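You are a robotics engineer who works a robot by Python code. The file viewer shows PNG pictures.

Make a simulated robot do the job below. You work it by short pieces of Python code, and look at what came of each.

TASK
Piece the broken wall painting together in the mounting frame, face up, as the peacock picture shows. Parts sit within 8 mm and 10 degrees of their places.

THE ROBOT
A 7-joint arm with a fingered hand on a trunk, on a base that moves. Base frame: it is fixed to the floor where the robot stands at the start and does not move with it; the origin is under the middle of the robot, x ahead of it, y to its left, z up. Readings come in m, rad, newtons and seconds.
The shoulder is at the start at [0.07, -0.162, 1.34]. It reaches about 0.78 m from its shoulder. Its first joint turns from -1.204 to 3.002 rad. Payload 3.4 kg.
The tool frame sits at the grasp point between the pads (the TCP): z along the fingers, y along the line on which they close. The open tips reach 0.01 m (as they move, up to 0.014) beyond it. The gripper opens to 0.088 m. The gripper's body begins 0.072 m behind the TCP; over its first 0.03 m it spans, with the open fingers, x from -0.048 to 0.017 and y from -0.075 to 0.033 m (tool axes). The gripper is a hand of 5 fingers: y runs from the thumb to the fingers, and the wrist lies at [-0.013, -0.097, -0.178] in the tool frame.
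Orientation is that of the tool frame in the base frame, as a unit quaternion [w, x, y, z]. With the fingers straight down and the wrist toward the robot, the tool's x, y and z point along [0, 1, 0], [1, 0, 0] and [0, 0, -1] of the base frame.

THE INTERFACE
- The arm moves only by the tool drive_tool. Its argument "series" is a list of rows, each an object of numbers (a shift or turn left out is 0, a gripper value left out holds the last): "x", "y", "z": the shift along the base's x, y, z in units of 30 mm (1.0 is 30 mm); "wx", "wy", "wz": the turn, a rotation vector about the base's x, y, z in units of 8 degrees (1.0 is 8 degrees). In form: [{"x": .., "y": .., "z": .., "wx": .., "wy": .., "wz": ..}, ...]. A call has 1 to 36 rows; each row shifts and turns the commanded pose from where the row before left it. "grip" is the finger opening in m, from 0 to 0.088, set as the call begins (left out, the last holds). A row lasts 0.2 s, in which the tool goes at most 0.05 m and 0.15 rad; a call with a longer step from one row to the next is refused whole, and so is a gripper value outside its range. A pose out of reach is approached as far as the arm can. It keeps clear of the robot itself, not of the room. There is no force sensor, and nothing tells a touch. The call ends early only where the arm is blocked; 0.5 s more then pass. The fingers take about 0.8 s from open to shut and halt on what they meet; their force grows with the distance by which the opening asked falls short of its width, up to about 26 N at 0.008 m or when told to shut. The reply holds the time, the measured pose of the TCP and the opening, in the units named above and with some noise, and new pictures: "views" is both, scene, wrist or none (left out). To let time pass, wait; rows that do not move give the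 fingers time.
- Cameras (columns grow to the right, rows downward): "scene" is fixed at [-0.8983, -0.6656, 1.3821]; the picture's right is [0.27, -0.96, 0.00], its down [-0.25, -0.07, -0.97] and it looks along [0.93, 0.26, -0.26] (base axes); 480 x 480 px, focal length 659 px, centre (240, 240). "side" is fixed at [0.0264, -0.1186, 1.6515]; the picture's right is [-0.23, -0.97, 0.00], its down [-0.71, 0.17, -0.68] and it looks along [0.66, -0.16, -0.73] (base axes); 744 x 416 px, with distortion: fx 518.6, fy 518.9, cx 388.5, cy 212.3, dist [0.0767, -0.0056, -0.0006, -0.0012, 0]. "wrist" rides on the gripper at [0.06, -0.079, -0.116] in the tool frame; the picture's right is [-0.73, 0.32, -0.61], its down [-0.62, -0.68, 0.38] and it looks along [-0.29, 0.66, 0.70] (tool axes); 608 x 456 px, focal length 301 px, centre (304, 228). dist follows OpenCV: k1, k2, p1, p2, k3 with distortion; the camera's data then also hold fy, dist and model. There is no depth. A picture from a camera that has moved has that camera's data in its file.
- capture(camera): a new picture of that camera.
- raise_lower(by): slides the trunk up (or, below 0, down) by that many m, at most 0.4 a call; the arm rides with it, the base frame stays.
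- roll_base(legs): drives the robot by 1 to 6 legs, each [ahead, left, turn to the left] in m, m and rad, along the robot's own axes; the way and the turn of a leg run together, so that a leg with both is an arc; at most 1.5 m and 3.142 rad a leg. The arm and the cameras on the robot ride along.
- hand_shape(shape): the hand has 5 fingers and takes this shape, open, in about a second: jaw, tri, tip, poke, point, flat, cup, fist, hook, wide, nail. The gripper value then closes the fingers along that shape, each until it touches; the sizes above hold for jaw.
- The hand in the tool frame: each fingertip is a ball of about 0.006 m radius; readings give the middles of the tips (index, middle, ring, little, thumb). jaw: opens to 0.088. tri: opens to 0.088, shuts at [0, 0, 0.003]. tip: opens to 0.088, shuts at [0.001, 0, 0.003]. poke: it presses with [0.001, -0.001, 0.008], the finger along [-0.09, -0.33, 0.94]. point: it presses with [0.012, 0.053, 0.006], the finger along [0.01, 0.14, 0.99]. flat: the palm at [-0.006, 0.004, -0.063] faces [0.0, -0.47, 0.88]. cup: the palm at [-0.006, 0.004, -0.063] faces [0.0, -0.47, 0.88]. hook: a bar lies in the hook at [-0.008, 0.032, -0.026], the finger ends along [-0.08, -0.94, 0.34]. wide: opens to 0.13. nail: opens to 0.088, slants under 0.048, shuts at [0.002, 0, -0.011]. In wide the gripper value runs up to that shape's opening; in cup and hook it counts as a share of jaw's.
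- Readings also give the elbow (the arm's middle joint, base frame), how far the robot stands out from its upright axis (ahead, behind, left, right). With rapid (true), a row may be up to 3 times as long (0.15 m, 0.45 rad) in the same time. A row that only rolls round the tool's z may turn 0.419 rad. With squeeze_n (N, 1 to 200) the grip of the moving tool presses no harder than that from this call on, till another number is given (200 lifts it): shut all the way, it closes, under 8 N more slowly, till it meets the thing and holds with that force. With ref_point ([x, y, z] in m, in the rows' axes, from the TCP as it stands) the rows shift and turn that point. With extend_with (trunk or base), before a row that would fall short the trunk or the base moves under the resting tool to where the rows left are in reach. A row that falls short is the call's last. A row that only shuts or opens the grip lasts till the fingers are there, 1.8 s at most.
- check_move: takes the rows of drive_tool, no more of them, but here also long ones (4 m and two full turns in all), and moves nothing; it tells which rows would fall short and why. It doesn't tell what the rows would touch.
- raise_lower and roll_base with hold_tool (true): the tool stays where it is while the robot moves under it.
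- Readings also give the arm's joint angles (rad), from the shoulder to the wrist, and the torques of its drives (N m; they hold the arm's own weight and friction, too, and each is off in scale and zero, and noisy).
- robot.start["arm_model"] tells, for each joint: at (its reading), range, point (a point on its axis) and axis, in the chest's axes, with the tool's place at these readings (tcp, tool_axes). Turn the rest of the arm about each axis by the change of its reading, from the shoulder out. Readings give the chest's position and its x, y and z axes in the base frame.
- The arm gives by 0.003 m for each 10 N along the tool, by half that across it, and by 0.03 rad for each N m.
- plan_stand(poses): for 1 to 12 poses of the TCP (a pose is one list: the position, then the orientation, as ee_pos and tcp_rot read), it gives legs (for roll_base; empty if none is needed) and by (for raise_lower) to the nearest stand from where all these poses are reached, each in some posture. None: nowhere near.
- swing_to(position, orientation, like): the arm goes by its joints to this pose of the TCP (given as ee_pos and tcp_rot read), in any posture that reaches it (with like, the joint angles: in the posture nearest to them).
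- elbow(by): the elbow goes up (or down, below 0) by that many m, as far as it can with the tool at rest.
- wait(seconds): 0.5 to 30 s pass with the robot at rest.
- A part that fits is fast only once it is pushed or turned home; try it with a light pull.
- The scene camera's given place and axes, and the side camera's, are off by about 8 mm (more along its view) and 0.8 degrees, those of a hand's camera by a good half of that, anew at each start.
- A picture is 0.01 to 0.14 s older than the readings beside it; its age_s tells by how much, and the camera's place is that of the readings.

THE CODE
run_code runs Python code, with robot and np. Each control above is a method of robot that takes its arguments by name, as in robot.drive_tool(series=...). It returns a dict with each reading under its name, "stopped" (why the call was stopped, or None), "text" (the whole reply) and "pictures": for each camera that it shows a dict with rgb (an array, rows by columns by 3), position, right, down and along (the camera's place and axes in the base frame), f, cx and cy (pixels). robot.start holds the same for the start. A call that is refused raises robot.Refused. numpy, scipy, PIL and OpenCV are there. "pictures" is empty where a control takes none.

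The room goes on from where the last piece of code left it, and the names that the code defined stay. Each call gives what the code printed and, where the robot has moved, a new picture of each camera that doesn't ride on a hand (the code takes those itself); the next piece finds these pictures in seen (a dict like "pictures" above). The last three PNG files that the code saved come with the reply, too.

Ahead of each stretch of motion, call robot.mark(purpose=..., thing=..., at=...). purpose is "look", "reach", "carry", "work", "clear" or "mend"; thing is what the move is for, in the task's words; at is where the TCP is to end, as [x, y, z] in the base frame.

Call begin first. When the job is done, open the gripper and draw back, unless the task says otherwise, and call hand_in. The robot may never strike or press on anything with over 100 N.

Request:
begin()

```text
The code runs in /workdir/runs/start0.
time_s: 0.0
ee_pos: [0.3269, -0.5215, 1.0806]
tcp_rot: [0.0, 0.708, 0.707, 0.001]
grip_width: 0.0877
shape: jaw
fingertips: [[0.0051, 0.0495, 0.0023], [-0.0084, 0.0499, 0.0032], [-0.0228, 0.0493, -0.0001], [-0.0353, 0.0479, -0.0162], [-0.0005, -0.05, 0.0009]]
joint angles: [1.25, 1.909, -1.66, 1.752, 1.803, -0.536, -0.304]
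joint torques: [1.37, 3.73, 5.59, -0.15, 0.14, 0.43, 0.04]
elbow: [-0.0031, -0.4637, 1.3591]
trunk travel left (down, up): [-0.826, 0.114]
robot x, y, heading: [0.0002, 0.0005, -0.002]
stands out: [0.39, 0.261, 0.261, 0.58]
chest position: [-0.001, -0.0047, 1.3395]
chest axes: [[1.0, 0.0, 0.0004], [0.0, 1.0, 0.0027], [-0.0004, -0.0027, 1.0]]
at 0 s; pictures: scene, side
```

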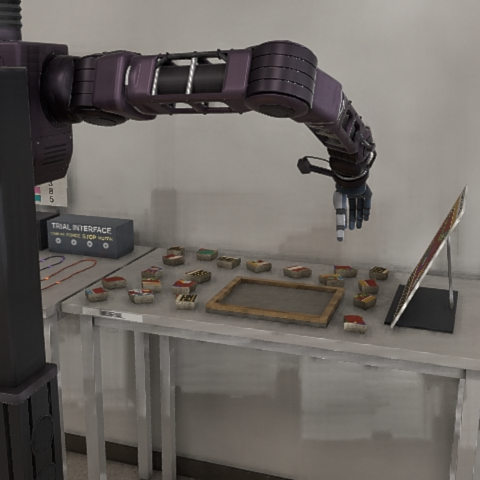

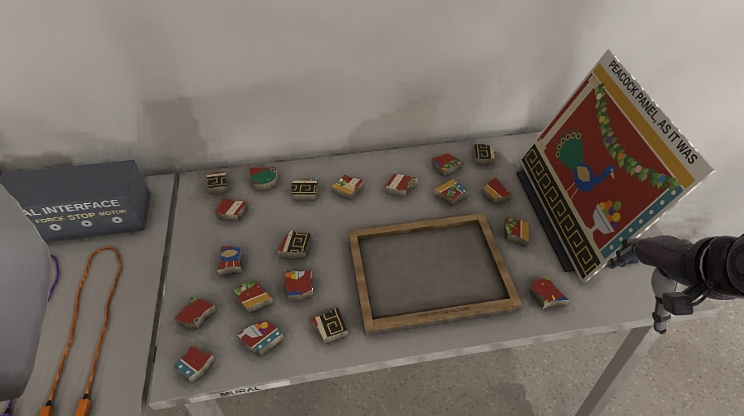

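```python
from PIL import Image
import cv2, json
s=robot.start
for k,v in s.items():
    if k!='pictures': print(k, v)
for k,v in s['pictures'].items():
    print(k,{a:b for a,b in v.items() if a!='rgb'}, v['rgb'].shape)
Image.fromarray(s['pictures']['side']['rgb']).resize((744*2,416*2),Image.LANCZOS).save('side0.png')
Image.fromarray(s['pictures']['scene']['rgb']).resize((480*3,480*3),Image.LANCZOS).save('scene0.png')
r=robot.capture(camera='wrist')
print(r['text']); print({a:b for a,b in r['pictures']['wrist'].items() if a!='rgb'})
Image.fromarray(r['pictures']['wrist']['rgb']).resize((608*2,456*2),Image.LANCZOS).save('wrist0.png')
```

```text
stopped None
text time_s: 0.0
ee_pos: [0.3269, -0.5215, 1.0806]
tcp_rot: [0.0, 0.708, 0.707, 0.001]
grip_width: 0.0877
shape: jaw
fingertips: [[0.0051, 0.0495, 0.0023], [-0.0084, 0.0499, 0.0032], [-0.0228, 0.0493, -0.0001], [-0.0353, 0.0479, -0.0162], [-0.0005, -0.05, 0.0009]]
joint angles: [1.25, 1.909, -1.66, 1.752, 1.803, -0.536, -0.304]
joint torques: [1.37, 3.73, 5.59, -0.15, 0.14, 0.43, 0.04]
elbow: [-0.0031, -0.4637, 1.3591]
trunk travel left (down, up): [-0.826, 0.114]
robot x, y, heading: [0.0002, 0.0005, -0.002]
stands out: [0.39, 0.261, 0.261, 0.58]
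chest position: [-0.001, -0.0047, 1.3395]
chest axes: [[1.0, 0.0, 0.0004], [0.0, 1.0, 0.0027], [-0.0004, -0.0027, 1.0]]
time_s 0.0
ee_pos [0.3269, -0.5215, 1.0806]
tcp_rot [0.0, 0.708, 0.707, 0.001]
grip_width 0.0877
shape jaw
fingertips [[0.0051, 0.0495, 0.0023], [-0.0084, 0.0499, 0.0032], [-0.0228, 0.0493, -0.0001], [-0.0353, 0.0479, -0.0162], [-0.0005, -0.05, 0.0009]]
joint angles [1.25, 1.909, -1.66, 1.752, 1.803, -0.536, -0.304]
joint torques [1.37, 3.73, 5.59, -0.15, 0.14, 0.43, 0.04]
elbow [-0.0031, -0.4637, 1.3591]
trunk travel left (down, up) [-0.826, 0.114]
robot x, y, heading [0.0002, 0.0005, -0.002]
stands out [0.39, 0.261, 0.261, 0.58]
chest position [-0.001, -0.0047, 1.3395]
chest axes [[1.0, 0.0, 0.0004], [0.0, 1.0, 0.0027], [-0.0004, -0.0027, 1.0]]
arm_model {'at': [1.24966, 1.90922, -1.65911, 1.75301, 1.80362, -0.53634, -0.30439], 'range': [[-1.15192, 2.96706], [-0.40143, 2.56563], [-2.56563, 2.56563], [0.03491, 2.51327], [-2.86234, 2.86234], [-1.41372, 1.41372], [-3.00197, 3.00197]], 'point': [[0.0705, -0.0915, 0.0002], [0.0705, -0.158, 0.0004], [0.0413, -0.2454, 0.0104], [-0.0021, -0.4588, 0.0228], [0.0692, -0.5, -0.009], [0.2301, -0.5275, -0.0787], [0.2632, -0.5277, -0.1227]], 'axis': [[0.0, -1.0, 0.0027], [-0.316, -0.0026, -0.9488], [-0.3149, -0.943, 0.1074], [0.3937, -0.0268, 0.9189], [0.9064, -0.1553, -0.3928], [-0.2398, -0.9547, -0.1761], [0.6014, -0.0037, -0.7989]], 'slides': [False, False, False, False, False, False, False], 'tcp': [0.3269, -0.5157, -0.2567], 'tool_axes': [[0.0005, 1.0, -0.0043], [1.0, -0.0005, -0.0005], [-0.0005, -0.0043, -1.0]]}
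scene {'position': array([-0.8983, -0.6656,  1.3821]), 'right': array([ 0.2677, -0.9635,  0.    ]), 'down': array([-0.2461, -0.0684, -0.9668]), 'along': array([ 0.9315,  0.2588, -0.2554]), 'f': 659.4, 'cx': 240.0, 'cy': 240.0, 'age_s': 0.118} (480, 480, 3)
wrist {'position': array([ 0.2459, -0.4617,  1.1953]), 'right': array([ 0.3228, -0.7266,  0.6065]), 'down': array([-0.6808, -0.6234, -0.3845]), 'along': array([ 0.6575, -0.2889, -0.6959]), 'f': 301.1, 'cx': 304.0, 'cy': 228.0, 'age_s': 0.126} (456, 608, 3)
side {'position': array([ 0.0264, -0.1186,  1.6515]), 'right': array([-0.2293, -0.9734,  0.    ]), 'down': array([-0.7125,  0.1678, -0.6813]), 'along': array([ 0.6632, -0.1562, -0.732 ]), 'f': 518.6, 'cx': 388.5, 'cy': 212.3, 'fy': 518.9, 'dist': array([ 0.0767, -0.0056, -0.0006, -0.0012,  0.    ]), 'model': 'radial', 'age_s': 0.119} (416, 744, 3)
taken
{'position': array([ 0.2459, -0.4617,  1.1953]), 'right': array([ 0.3228, -0.7266,  0.6065]), 'down': array([-0.6808, -0.6234, -0.3845]), 'along': array([ 0.6575, -0.2889, -0.6959]), 'f': 301.1, 'cx': 304.0, 'cy': 228.0, 'age_s': 0.126}
at 0 s; pictures: side0.png, scene0.png, wrist0.png
```

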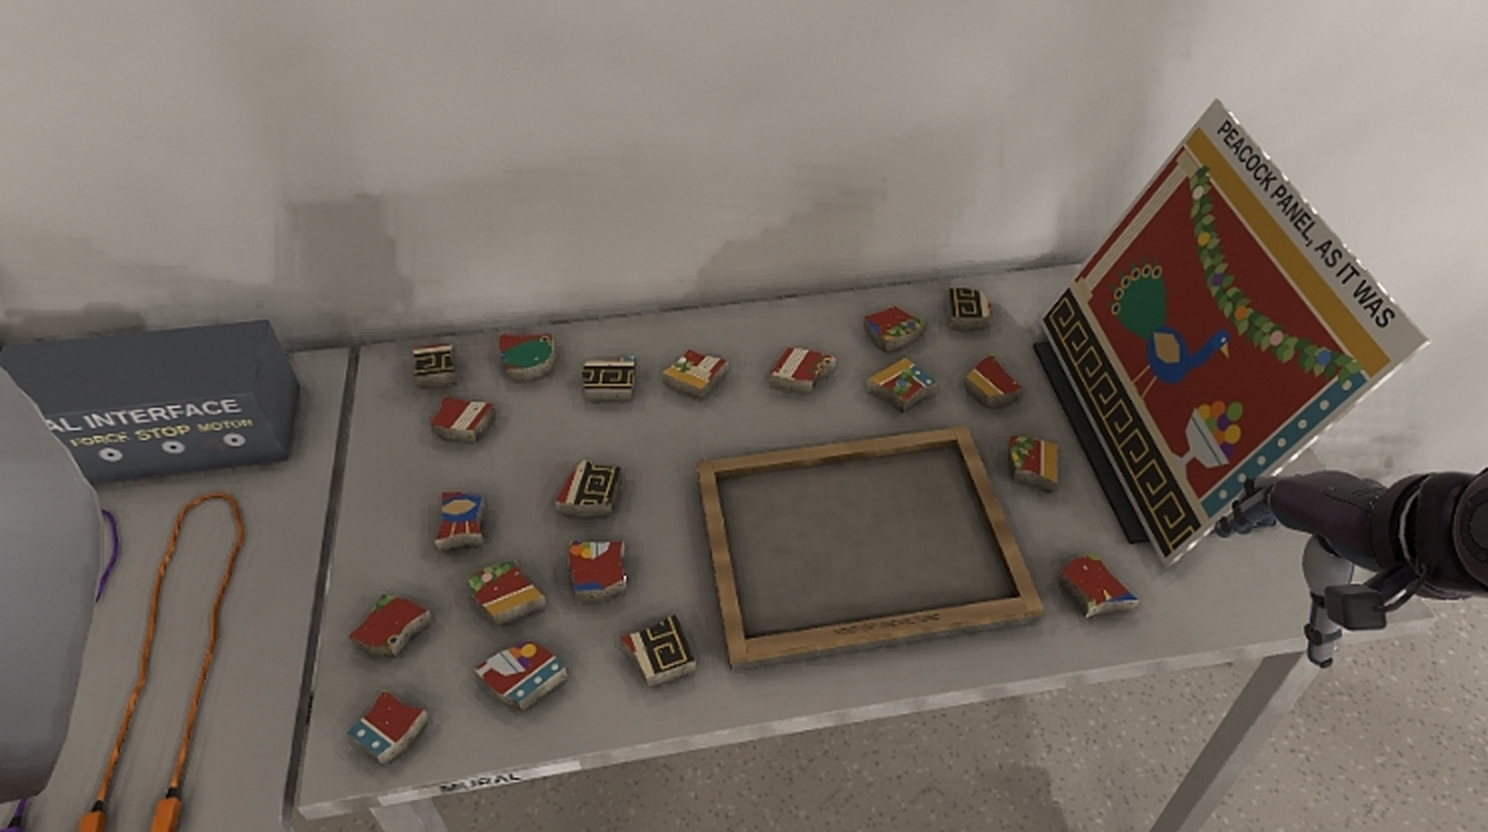

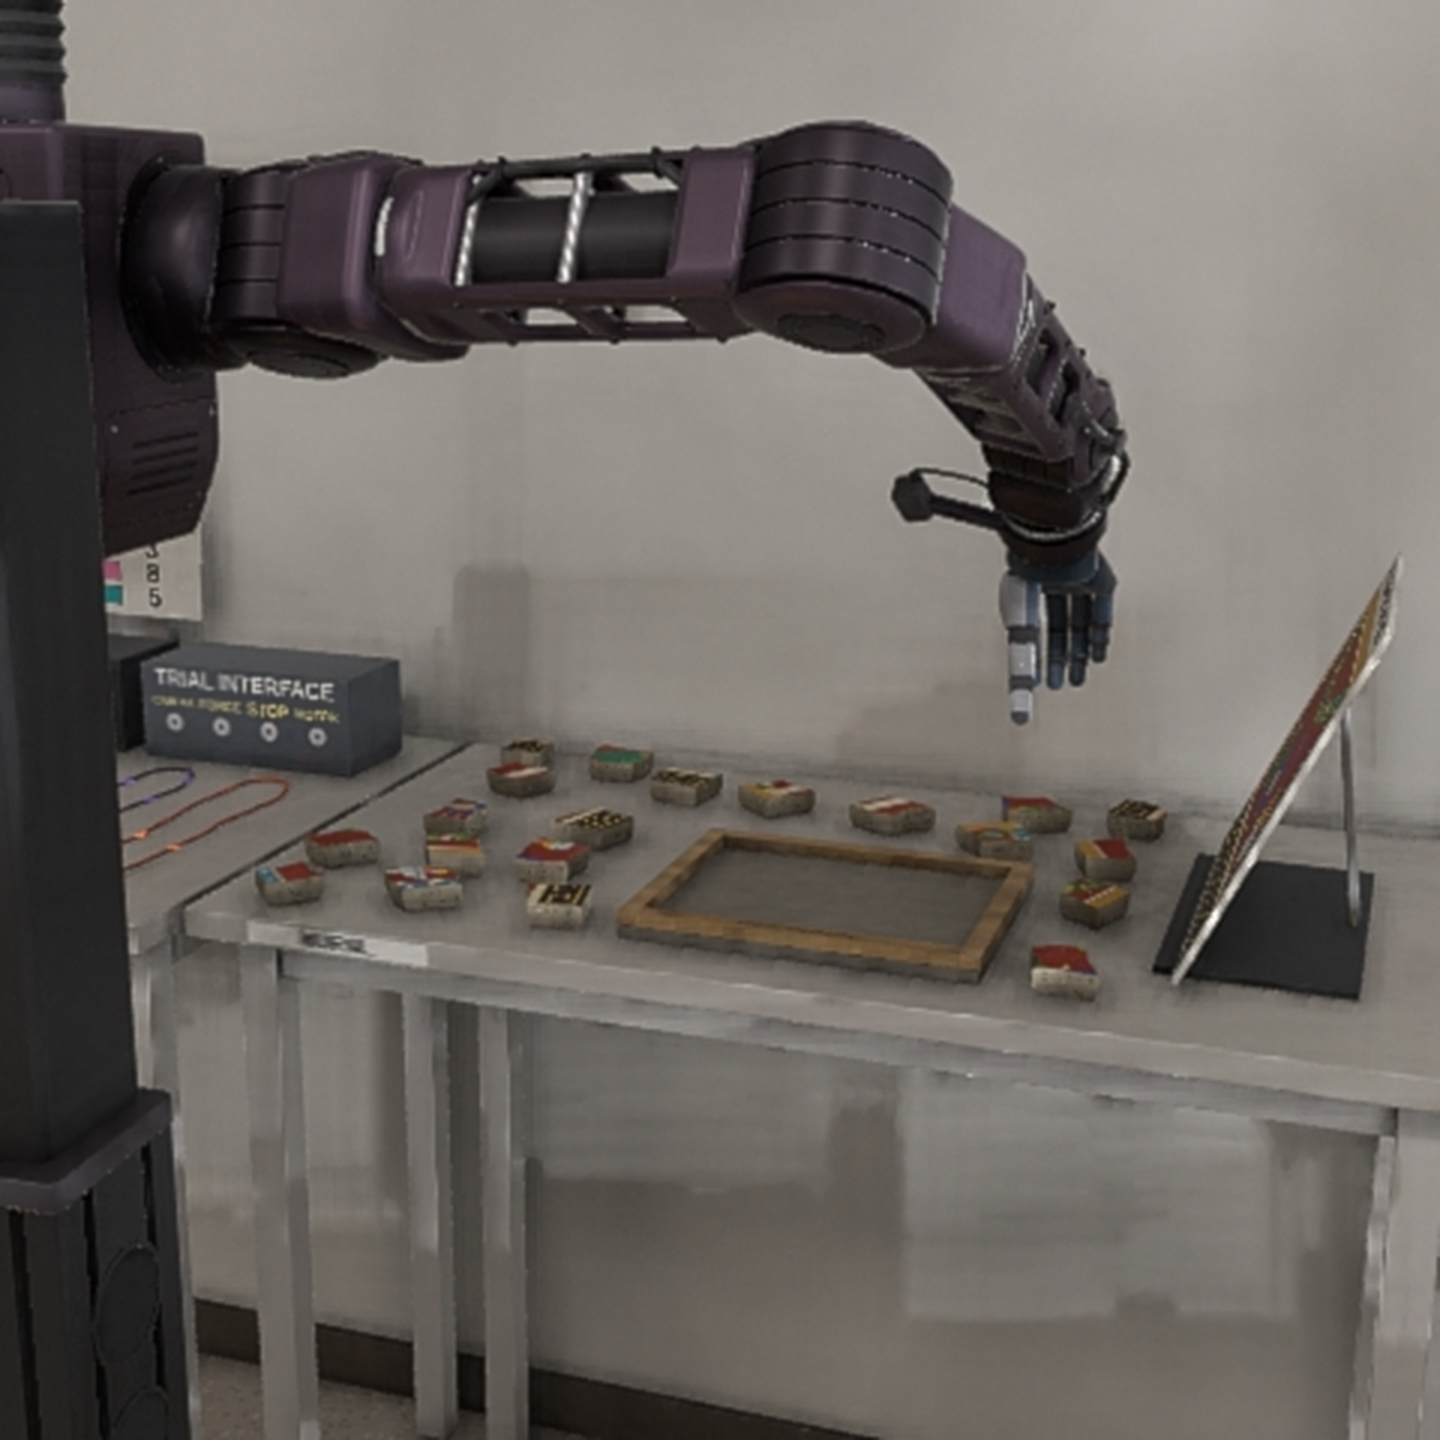

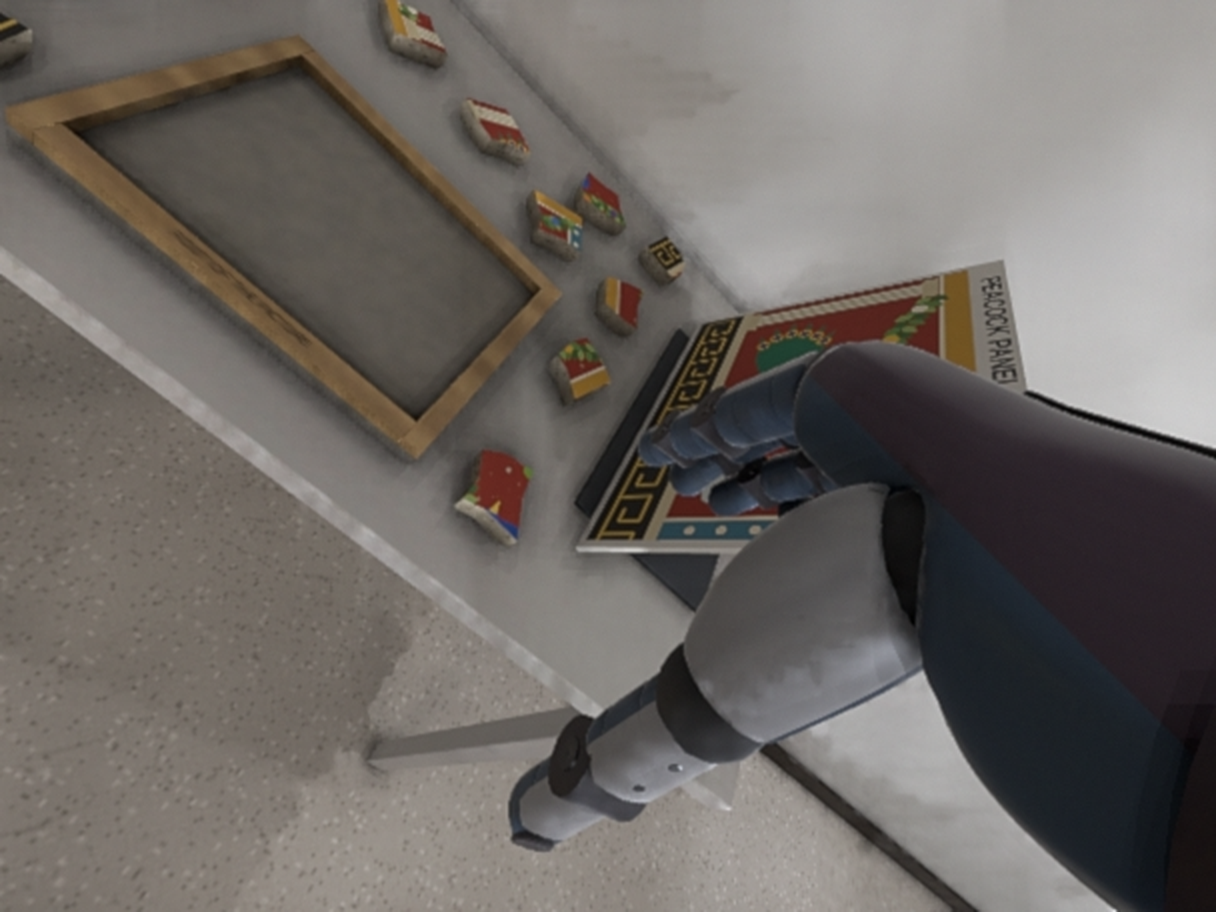

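```python
import pickle, time
from scipy.spatial.transform import Rotation as Rot
from scipy.optimize import least_squares
def cap(cam,n=1):
    ims=[]
    for i in range(n):
        p=robot.capture(camera=cam)['pictures'][cam]
        ims.append(p['rgb'].astype(np.float32))
    p=dict(p); p['rgb']=np.mean(ims,0); p['std']=np.std(ims,0).mean()
    return p
t=time.time()
S0=cap('side',12); C0=cap('scene',12); W0=cap('wrist',12)
print(time.time()-t,S0['std'],C0['std'],W0['std'])
def save(im,name,sc=1):
    im=np.clip(im,0,255).astype(np.uint8)
    I=Image.fromarray(im)
    if sc!=1: I=I.resize((int(I.width*sc),int(I.height*sc)),Image.BICUBIC)
    I.save(name)
def gridcrop(im,x0,y0,x1,y1,sc,name,step=10,gain=1.0):
    c=np.clip(im[y0:y1,x0:x1]*gain,0,255).astype(np.uint8)
    c=cv2.resize(c,None,fx=sc,fy=sc,interpolation=cv2.INTER_CUBIC)
    c=np.ascontiguousarray(c)
    for x in range((x0//step+1)*step,x1,step):
        X=int((x-x0)*sc); cv2.line(c,(X,0),(X,8),(255,255,0),1); 
        if x%(2*step)==0: cv2.putText(c,str(x),(X-12,20),0,0.4,(255,255,0),1)
    for y in range((y0//step+1)*step,y1,step):
        Y=int((y-y0)*sc); cv2.line(c,(0,Y),(8,Y),(255,255,0),1)
        if y%(2*step)==0: cv2.putText(c,str(y),(10,Y+4),0,0.4,(255,255,0),1)
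    Image.fromarray(c).save(name)
gridcrop(S0['rgb'],160,130,380,400,5,'a.png',gain=1.4)
gridcrop(S0['rgb'],330,130,590,350,5,'b.png',gain=1.4)
gridcrop(S0['rgb'],510,40,730,295,5,'c.png',gain=1.4)
```

```text
12.990120649337769 0.7361689 0.7214256 4.0517883
at 0 s; pictures: a.png, b.png, c.png
```

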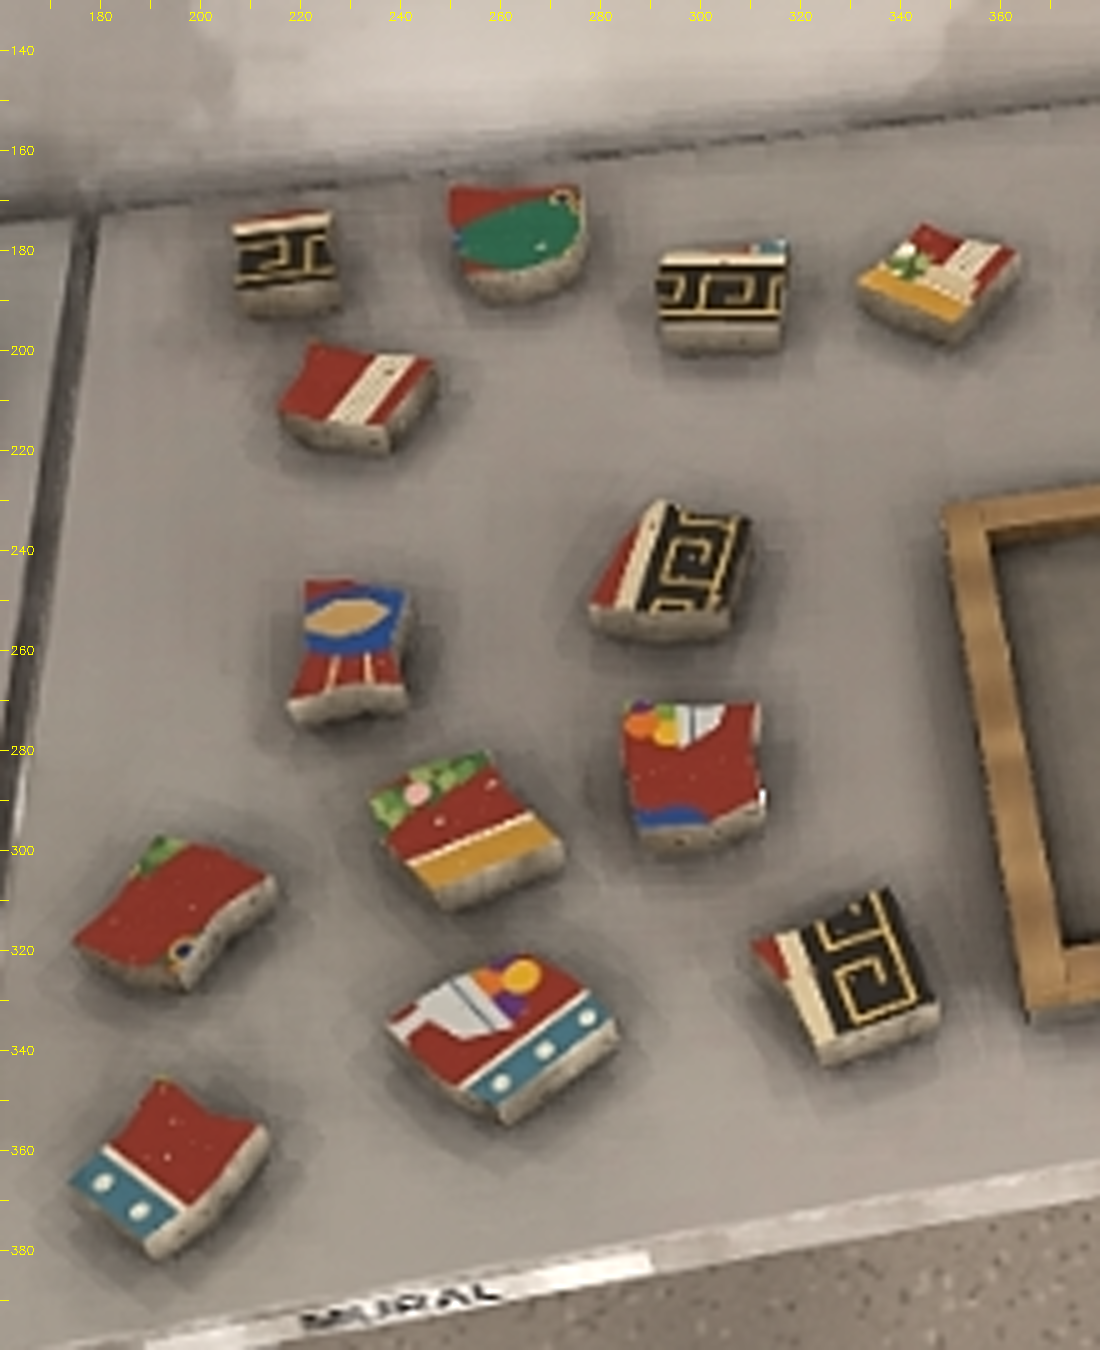

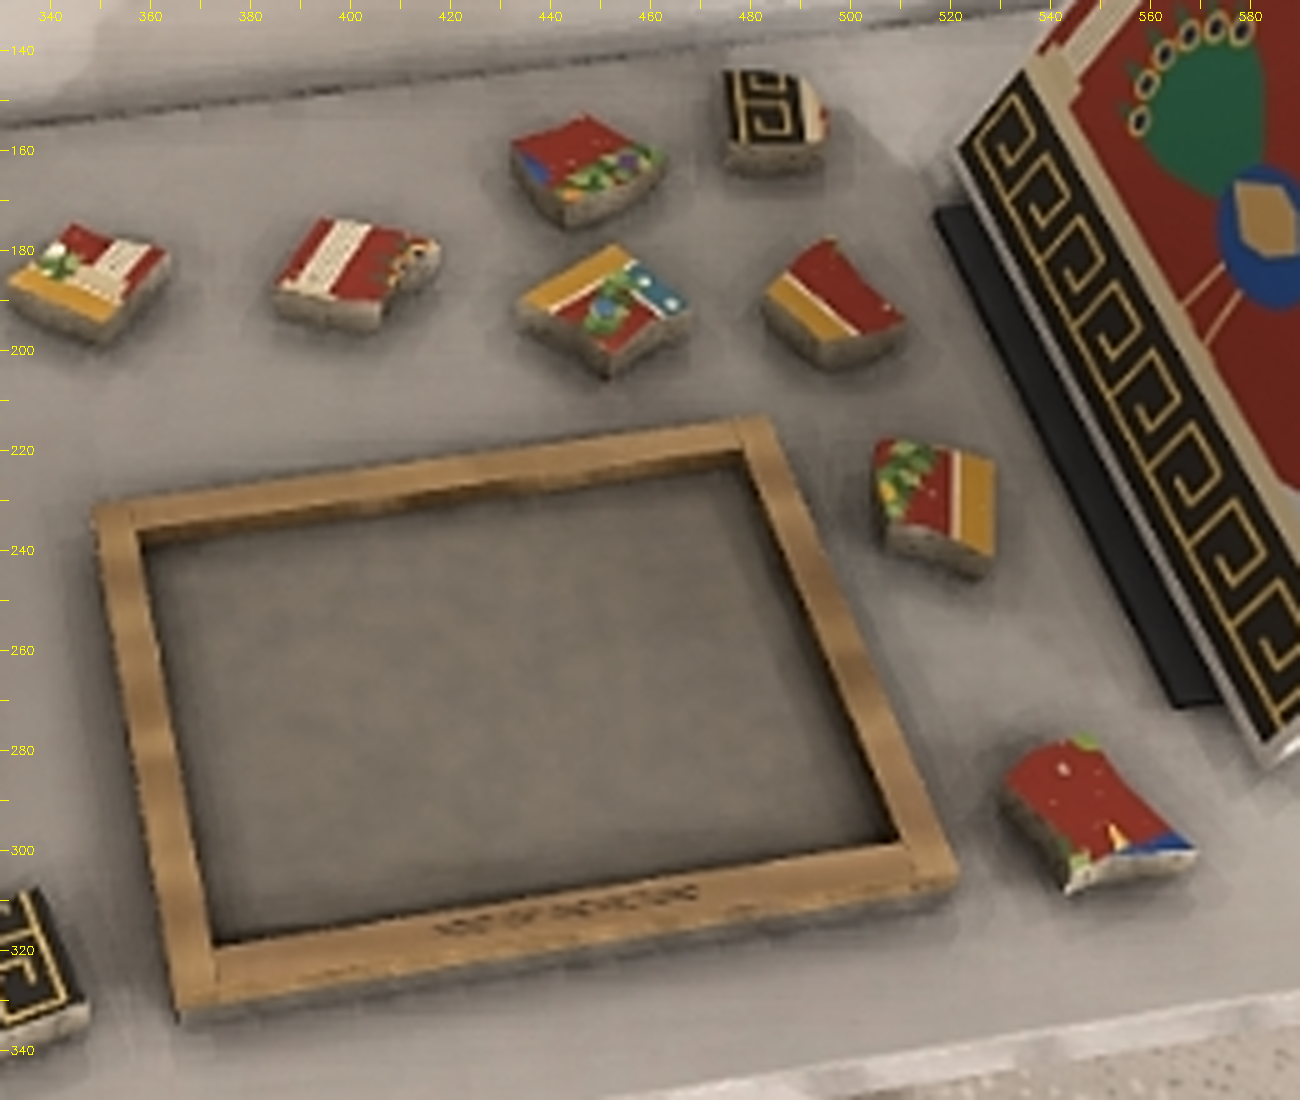

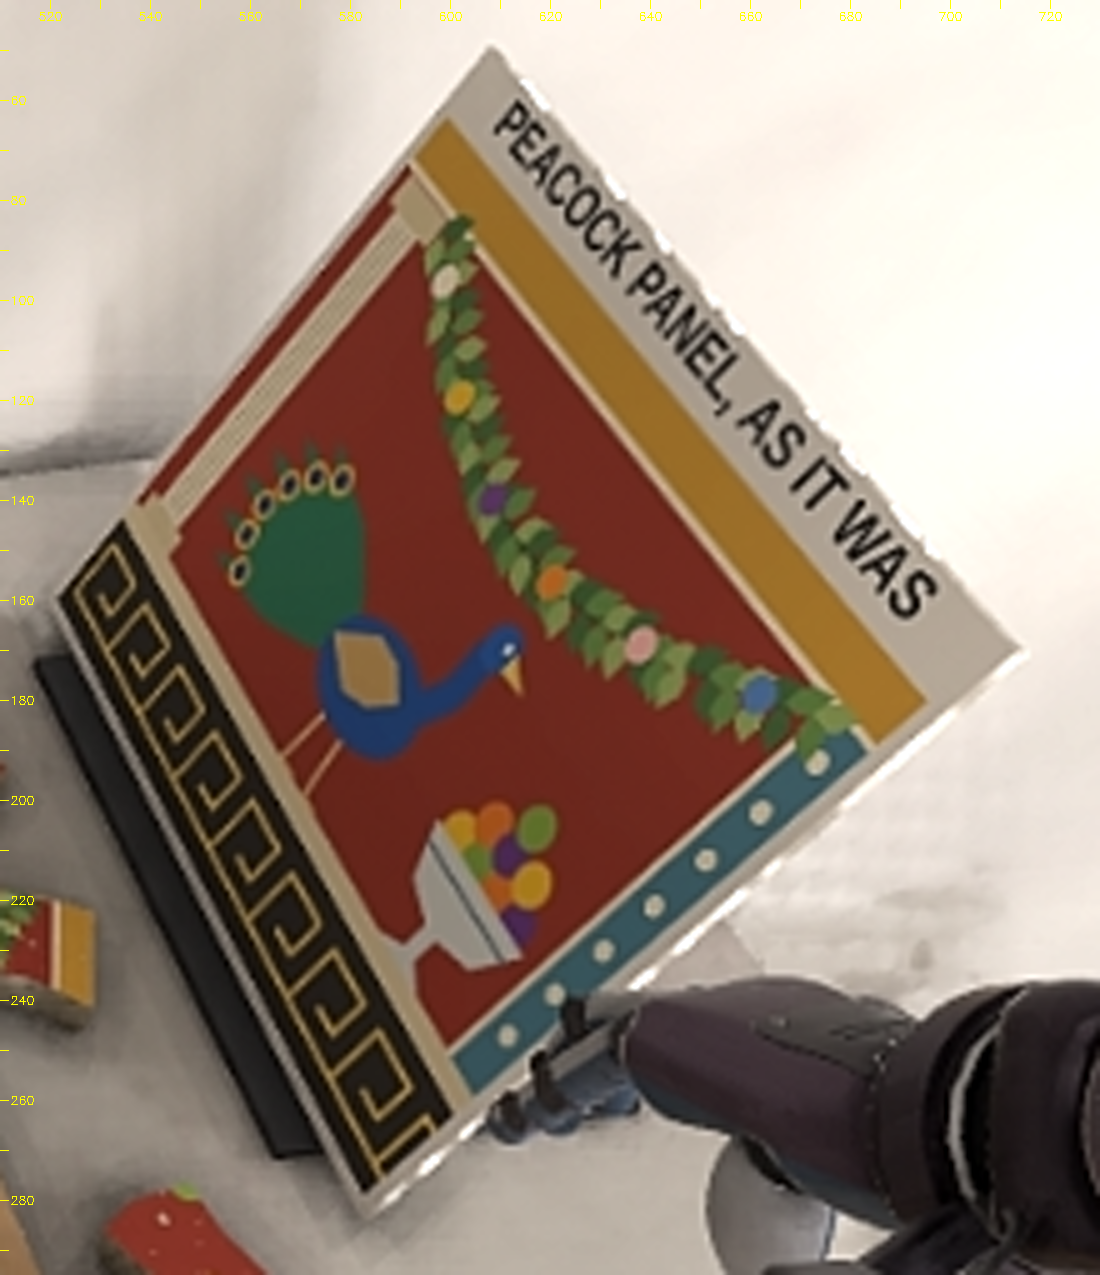

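```python
gridcrop(W0['rgb'],0,0,300,250,4,'a.png',gain=1.6)
gridcrop(C0['rgb'],190,250,400,345,6,'b.png',gain=1.6)
gridcrop(W0['rgb'],180,0,380,290,4,'c.png',gain=1.6)
```

```text
at 0 s; pictures: a.png, b.png, c.png
```

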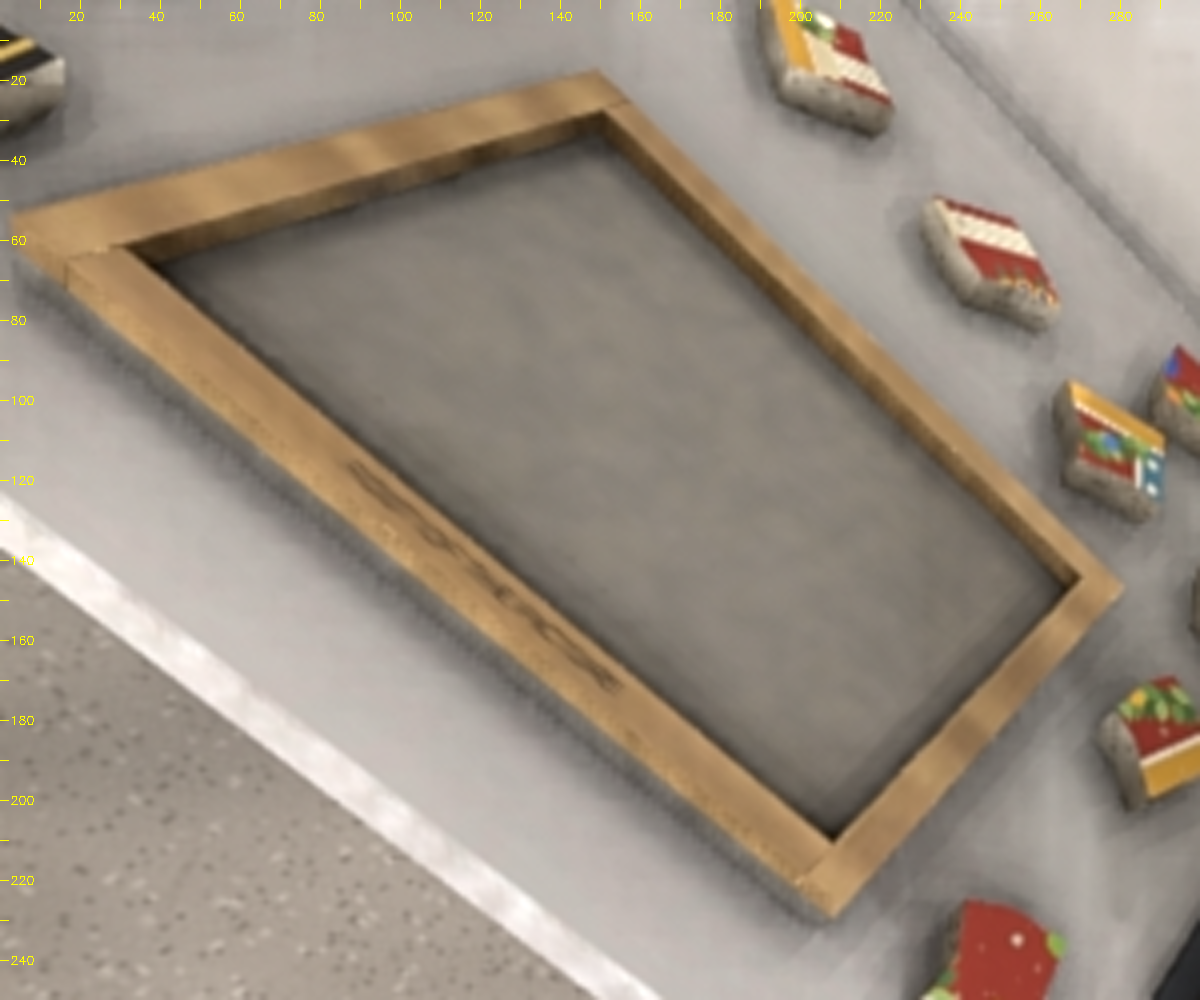

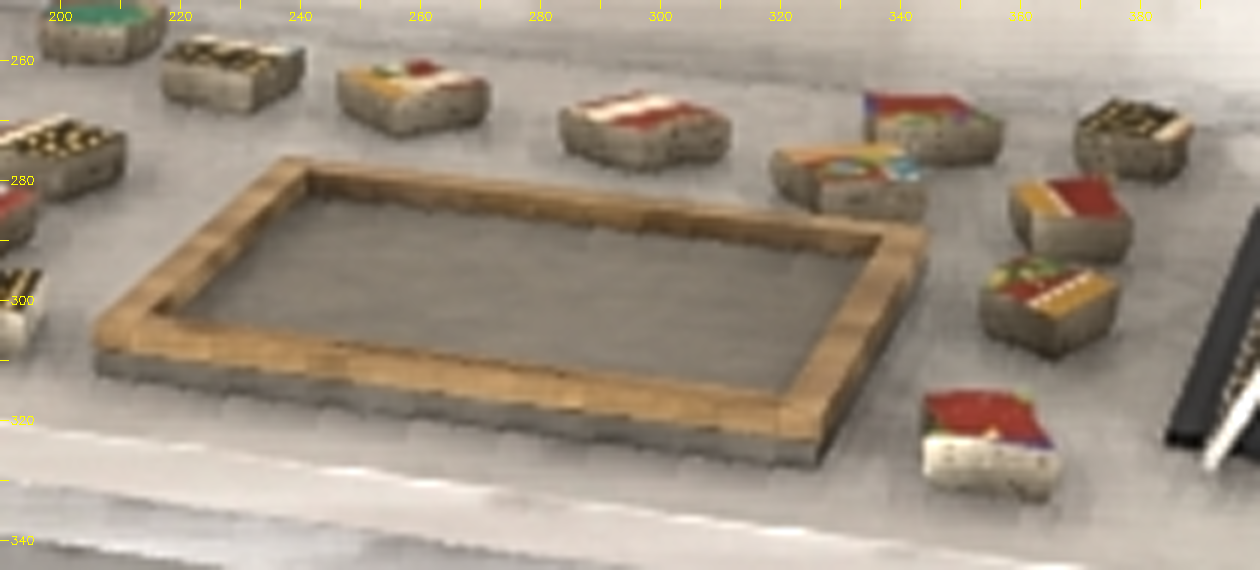

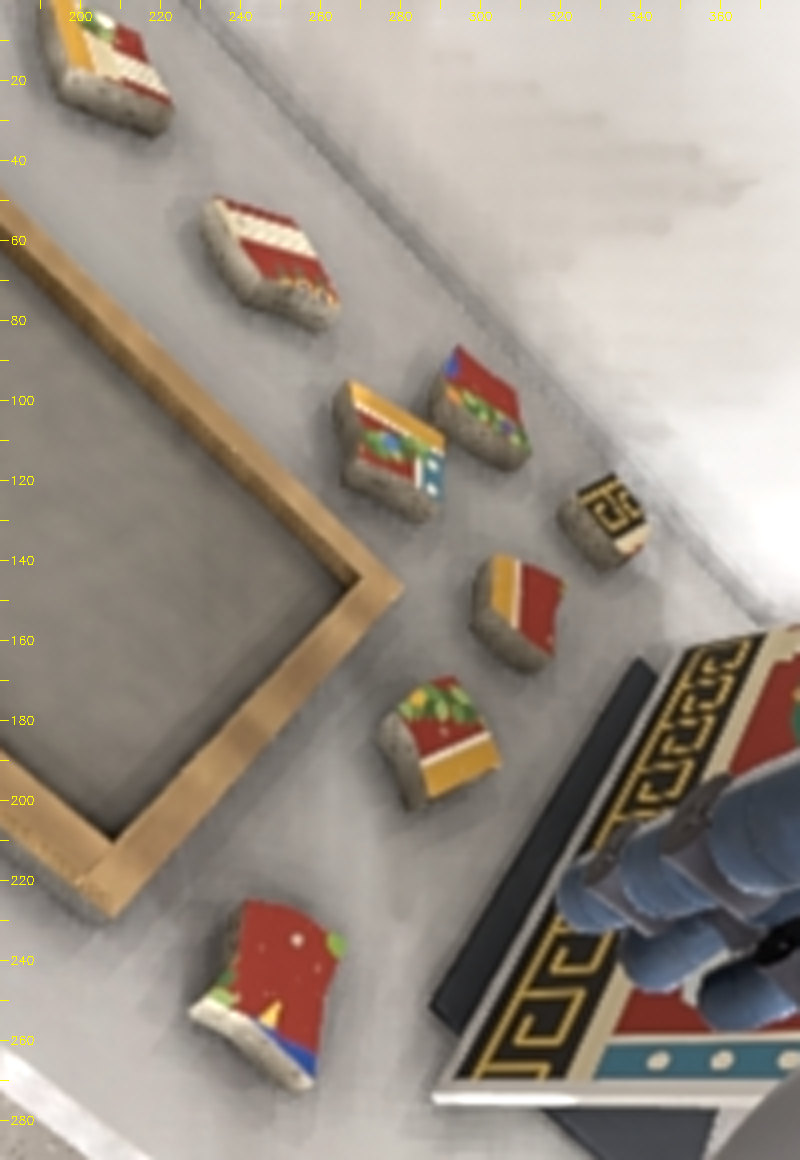

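```python
def Rcam(c):
    R=np.array([c['right'],c['down'],c['along']],float)
    U,_,Vt=np.linalg.svd(R); return U@Vt
def proj(c,P):
    P=np.asarray(P,float); q=(P-c['position'])@Rcam(c).T
    x=q[...,0]/q[...,2]; y=q[...,1]/q[...,2]
    if c.get('dist') is not None:
        k1,k2,p1,p2,k3=c['dist']; r2=x*x+y*y; rad=1+k1*r2+k2*r2**2+k3*r2**3
        x,y=x*rad+2*p1*x*y+p2*(r2+2*x*x), y*rad+p1*(r2+2*y*y)+2*p2*x*y
    return np.stack([c['f']*x+c['cx'],c.get('fy',c['f'])*y+c['cy']],-1)
def ray(c,uv):
    uv=np.asarray(uv,float)
    xd=(uv[...,0]-c['cx'])/c['f']; yd=(uv[...,1]-c['cy'])/c.get('fy',c['f'])
    x,y=xd.copy(),yd.copy()
    if c.get('dist') is not None:
        k1,k2,p1,p2,k3=c['dist']
        for i in range(12):
            r2=x*x+y*y; rad=1+k1*r2+k2*r2**2+k3*r2**3
            x,y=(xd-2*p1*x*y-p2*(r2+2*x*x))/rad,(yd-p1*(r2+2*y*y)-2*p2*x*y)/rad
    d=np.stack([x,y,np.ones_like(x)],-1)@Rcam(c)
    return d/np.linalg.norm(d,axis=-1,keepdims=True)
def hit(c,uv,z):
    d=ray(c,uv); t=(z-c['position'][2])/d[...,2]
    return c['position']+d*t[...,None]
def tri(obs):
    A=np.zeros((3,3));b=np.zeros(3)
    for c,uv in obs:
        d=ray(c,uv); M=np.eye(3)-np.outer(d,d); A+=M;b+=M@c['position']
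    return np.linalg.solve(A,b)
fs=[(357.6,236.4),(478.4,220.4),(510,298.4),(372.8,319.2)]
fw=[(151.5,27.5),(270,144.3),(209,210.5),(32,61.5)]
fc=[(241.3,277.8),(337,289.3),(320.2,316.3),(215.3,302.3)]
np.set_printoptions(precision=4,suppress=True,linewidth=160)
for a,b,c in zip(fs,fw,fc):
    print(tri([(S0,a),(W0,b)]),tri([(S0,a),(C0,c)]),tri([(W0,b),(C0,c)]),tri([(S0,a),(W0,b),(C0,c)]))
```

```text
[ 0.7214 -0.2155  0.8234] [ 0.7179 -0.2178  0.8335] [ 0.6933 -0.2276  0.8428] [ 0.7153 -0.2181  0.8318]
[ 0.7166 -0.4814  0.8139] [ 0.705  -0.4762  0.8297] [ 0.6877 -0.4796  0.8366] [ 0.7035 -0.4777  0.8284]
[ 0.5155 -0.4727  0.8076] [ 0.505  -0.4646  0.8308] [ 0.4918 -0.4692  0.837 ] [ 0.5018 -0.467   0.8305]
[ 0.5174 -0.2053  0.8256] [ 0.5194 -0.2077  0.8335] [ 0.5006 -0.2169  0.8418] [ 0.5139 -0.2086  0.8337]
at 0 s; pictures: none, as the robot has not moved
```

```python
def ortho(c,z,x0,x1,y0,y1,res,im=None):
    # image: up = +x, right = -y
    xs=np.arange(x1-res/2,x0,-res); ys=np.arange(y1-res/2,y0,-res)
    X,Y=np.meshgrid(xs,ys,indexing='ij')
    uv=proj(c,np.stack([X,Y,np.full_like(X,z)],-1)).astype(np.float32)-0.5
    return cv2.remap((c['rgb'] if im is None else im).astype(np.float32),uv[...,0],uv[...,1],cv2.INTER_CUBIC)
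def orthogrid(o,x1,y1,res,step=0.05,gain=1.4):
    o=np.ascontiguousarray(np.clip(o*gain,0,255).astype(np.uint8))
    H,W=o.shape[:2]
    for x in np.arange(np.floor(x1/step)*step,x1-H*res,-step):
        r=int((x1-x)/res); cv2.line(o,(0,r),(12,r),(255,255,0),1); cv2.putText(o,'%.2f'%x,(14,r+4),0,0.45,(255,255,0),1)
    for y in np.arange(np.floor(y1/step)*step,y1-W*res,-step):
        r=int((y1-y)/res); cv2.line(o,(r,0),(r,12),(255,255,0),1); cv2.putText(o,'%.2f'%y,(r-18,26),0,0.45,(255,255,0),1)
    return o
o=ortho(S0,0.83,0.38,0.95,-0.72,0.22,0.0006)
save(orthogrid(o,0.95,0.22,0.0006),'a.png')
# reference
ref_c=np.array([(510+449/5,40+118/5),(510+927/5,40+701/5),(510+370/5,40+1190/5),(510+59/5,40+598/5)])
def undist(c,uv):
    q=ray(c,uv)@Rcam(c).T; return q[...,:2]/q[...,2:]
def refimg(c,corners,W=1040,H=800,m=40):
    n=undist(c,corners)
    Hm=cv2.getPerspectiveTransform(np.float32([[0,0],[W,0],[W,H],[0,H]]),np.float32(n))
    U,V=np.meshgrid(np.arange(-m,W+m)+.5,np.arange(-m,H+m)+.5)
    p=np.stack([U,V,np.ones_like(U)],-1)@Hm.T; p=p/p[...,2:]
    uv=proj(c,c['position']+p@Rcam(c)).astype(np.float32)-0.5
    return cv2.remap(c['rgb'],uv[...,0],uv[...,1],cv2.INTER_CUBIC),Hm
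REF,Hm=refimg(S0,ref_c)
save(REF*1.7,'b.png')
h1,h2=Hm[:,0]*1040,Hm[:,1]*800
print('aspect',np.linalg.norm(h1)/np.linalg.norm(h2),'cos',h1@h2/np.linalg.norm(h1)/np.linalg.norm(h2))
```

```text
aspect 1.290108792095719 cos 0.02088002950727362
at 0 s; pictures: a.png, b.png
```

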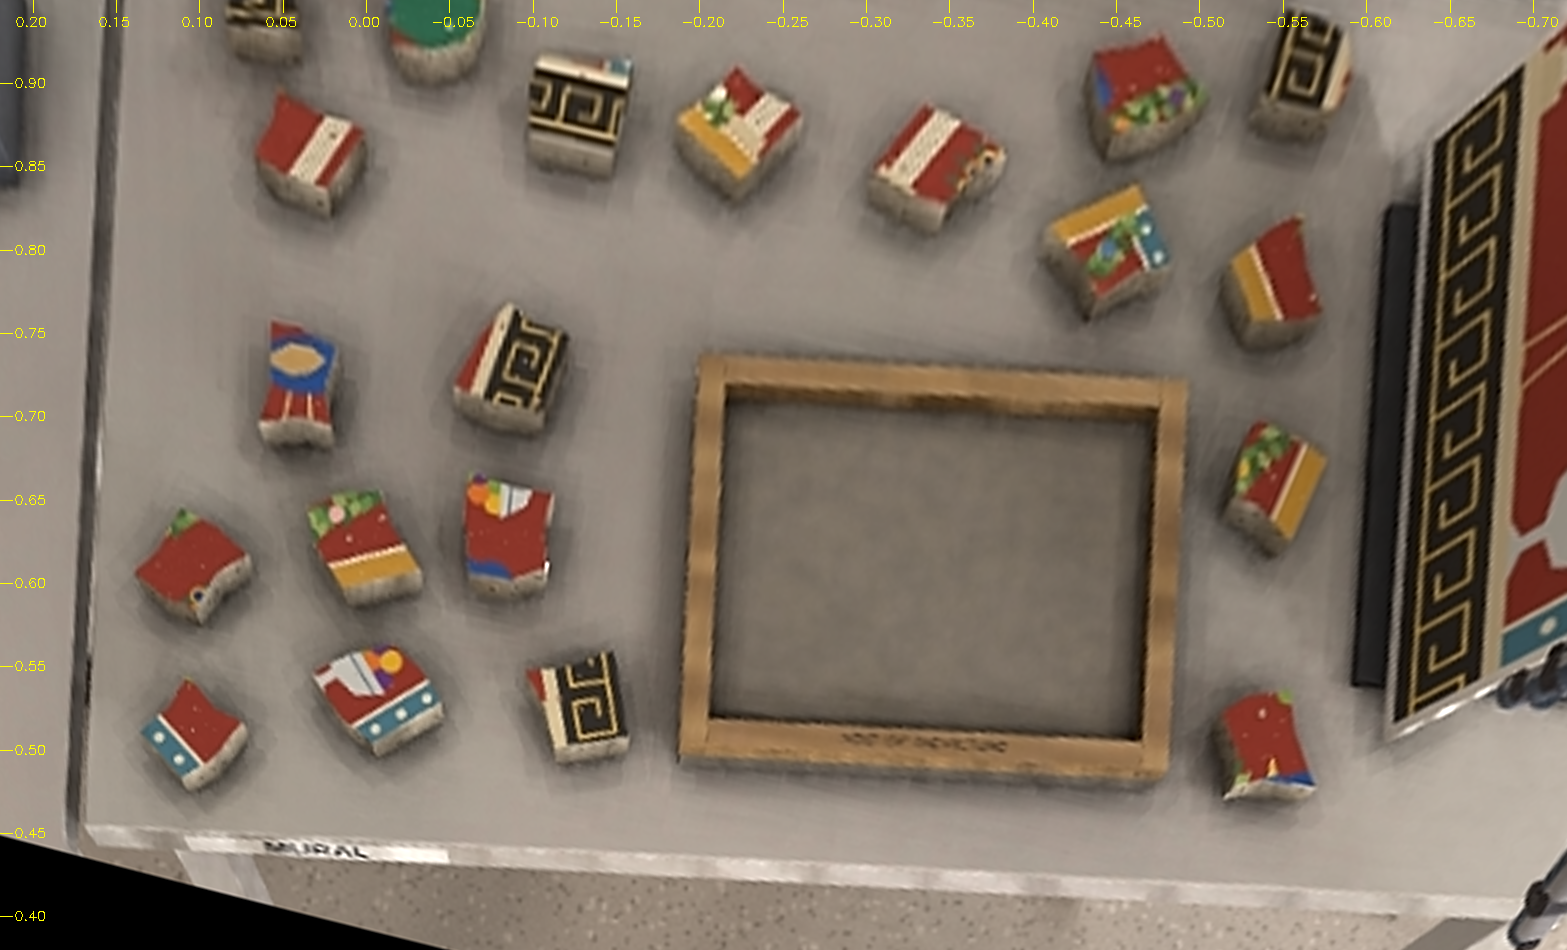

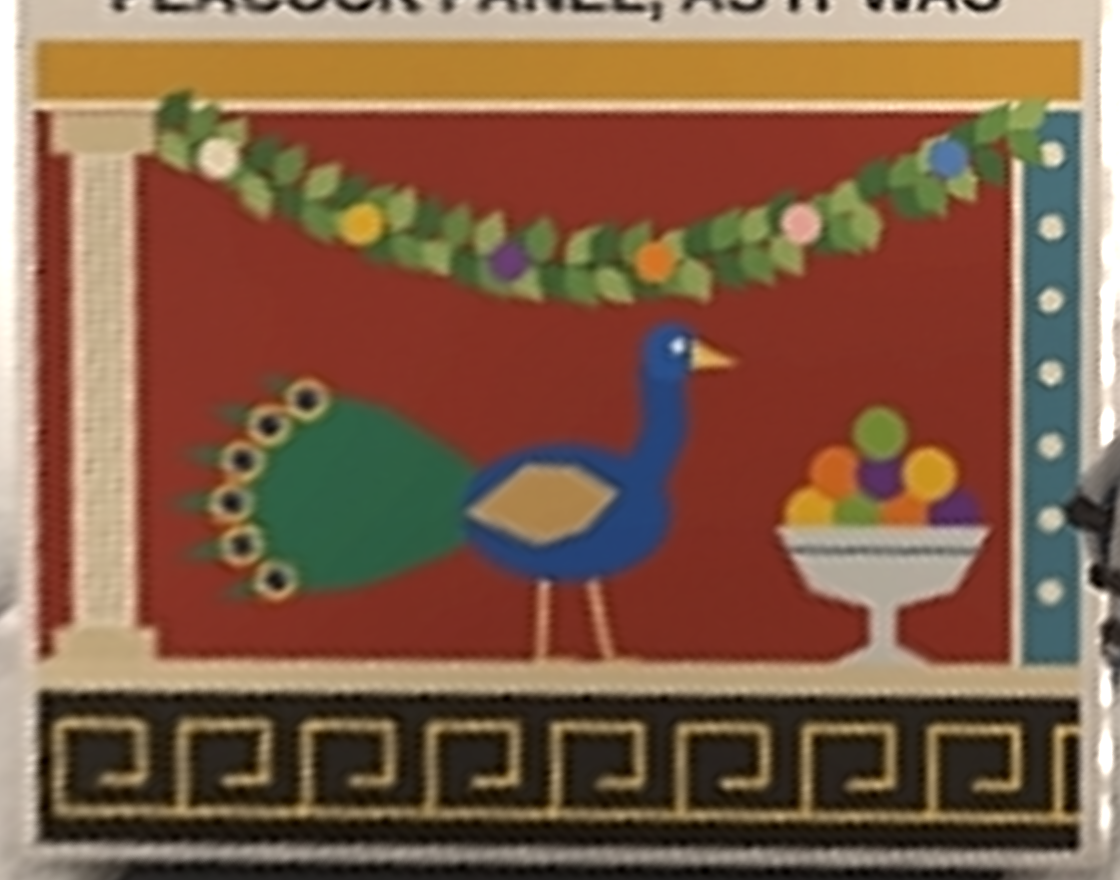

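```python
pp={1:(434,360),2:(527,350),3:(609,374),4:(695,368),5:(801,364),6:(895,323),7:(969,303),8:(901,380),9:(995,376),10:(1035,458),11:(1098,580),12:(463,413),13:(588,484),14:(460,516),15:(598,565),16:(507,586),17:(390,620),18:(520,670),19:(658,646),20:(388,720)}
PC={k:hit(S0,np.array(v)/2,0.83) for k,v in pp.items()}
for k in PC: print(k,PC[k])
def patch(c,cen,z,half=0.045,res=0.00025):
    return ortho(c,z,cen[0]-half,cen[0]+half,cen[1]-half,cen[1]+half,res)
def sheet(ims,cols,labels=None):
    h,w=ims[0].shape[:2]; rows=(len(ims)+cols-1)//cols
    o=np.zeros((rows*h,cols*w,3),np.uint8)
    for i,m in enumerate(ims):
        m=np.ascontiguousarray(np.clip(m,0,255).astype(np.uint8))
        if labels: cv2.putText(m,str(labels[i]),(4,20),0,0.7,(0,255,255),2)
        o[i//cols*h:(i//cols+1)*h,i%cols*w:(i%cols+1)*w]=m[:h,:w]
    return o
def ticks(m,step=40):
    m=m.copy()
    for a in range(0,m.shape[0],step):
        for b in range(0,m.shape[1],step): m[a:a+2,b:b+2]=(0,255,255)
    return m
ks=list(PC)
save(sheet([ticks(patch(S0,PC[k],0.83)*1.5) for k in ks[:12]],4,ks[:12]),'a.png')
save(sheet([ticks(patch(S0,PC[k],0.83)*1.5) for k in ks[12:]],4,ks[12:]),'b.png')
```

```text
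1 [0.9576 0.0627 0.83  ]
2 [ 0.951  -0.0404  0.83  ]
3 [ 0.8902 -0.127   0.83  ]
4 [ 0.8777 -0.2232  0.83  ]
5 [ 0.8565 -0.3423  0.83  ]
6 [ 0.899  -0.4682  0.83  ]
7 [ 0.9129 -0.5661  0.83  ]
8 [ 0.8054 -0.4455  0.83  ]
9 [ 0.7871 -0.5504  0.83  ]
10 [ 0.6623 -0.5458  0.83  ]
11 [ 0.5064 -0.5428  0.83  ]
12 [0.8654 0.0337 0.83  ]
13 [ 0.7341 -0.0865  0.83  ]
14 [0.7221 0.0406 0.83  ]
15 [ 0.6312 -0.085   0.83  ]
16 [0.6273 0.0003 0.83  ]
17 [0.6149 0.1044 0.83  ]
18 [ 0.5353 -0.0062  0.83  ]
19 [ 0.5305 -0.1275  0.83  ]
20 [0.5143 0.1036 0.83  ]
at 0 s; pictures: a.png, b.png
```

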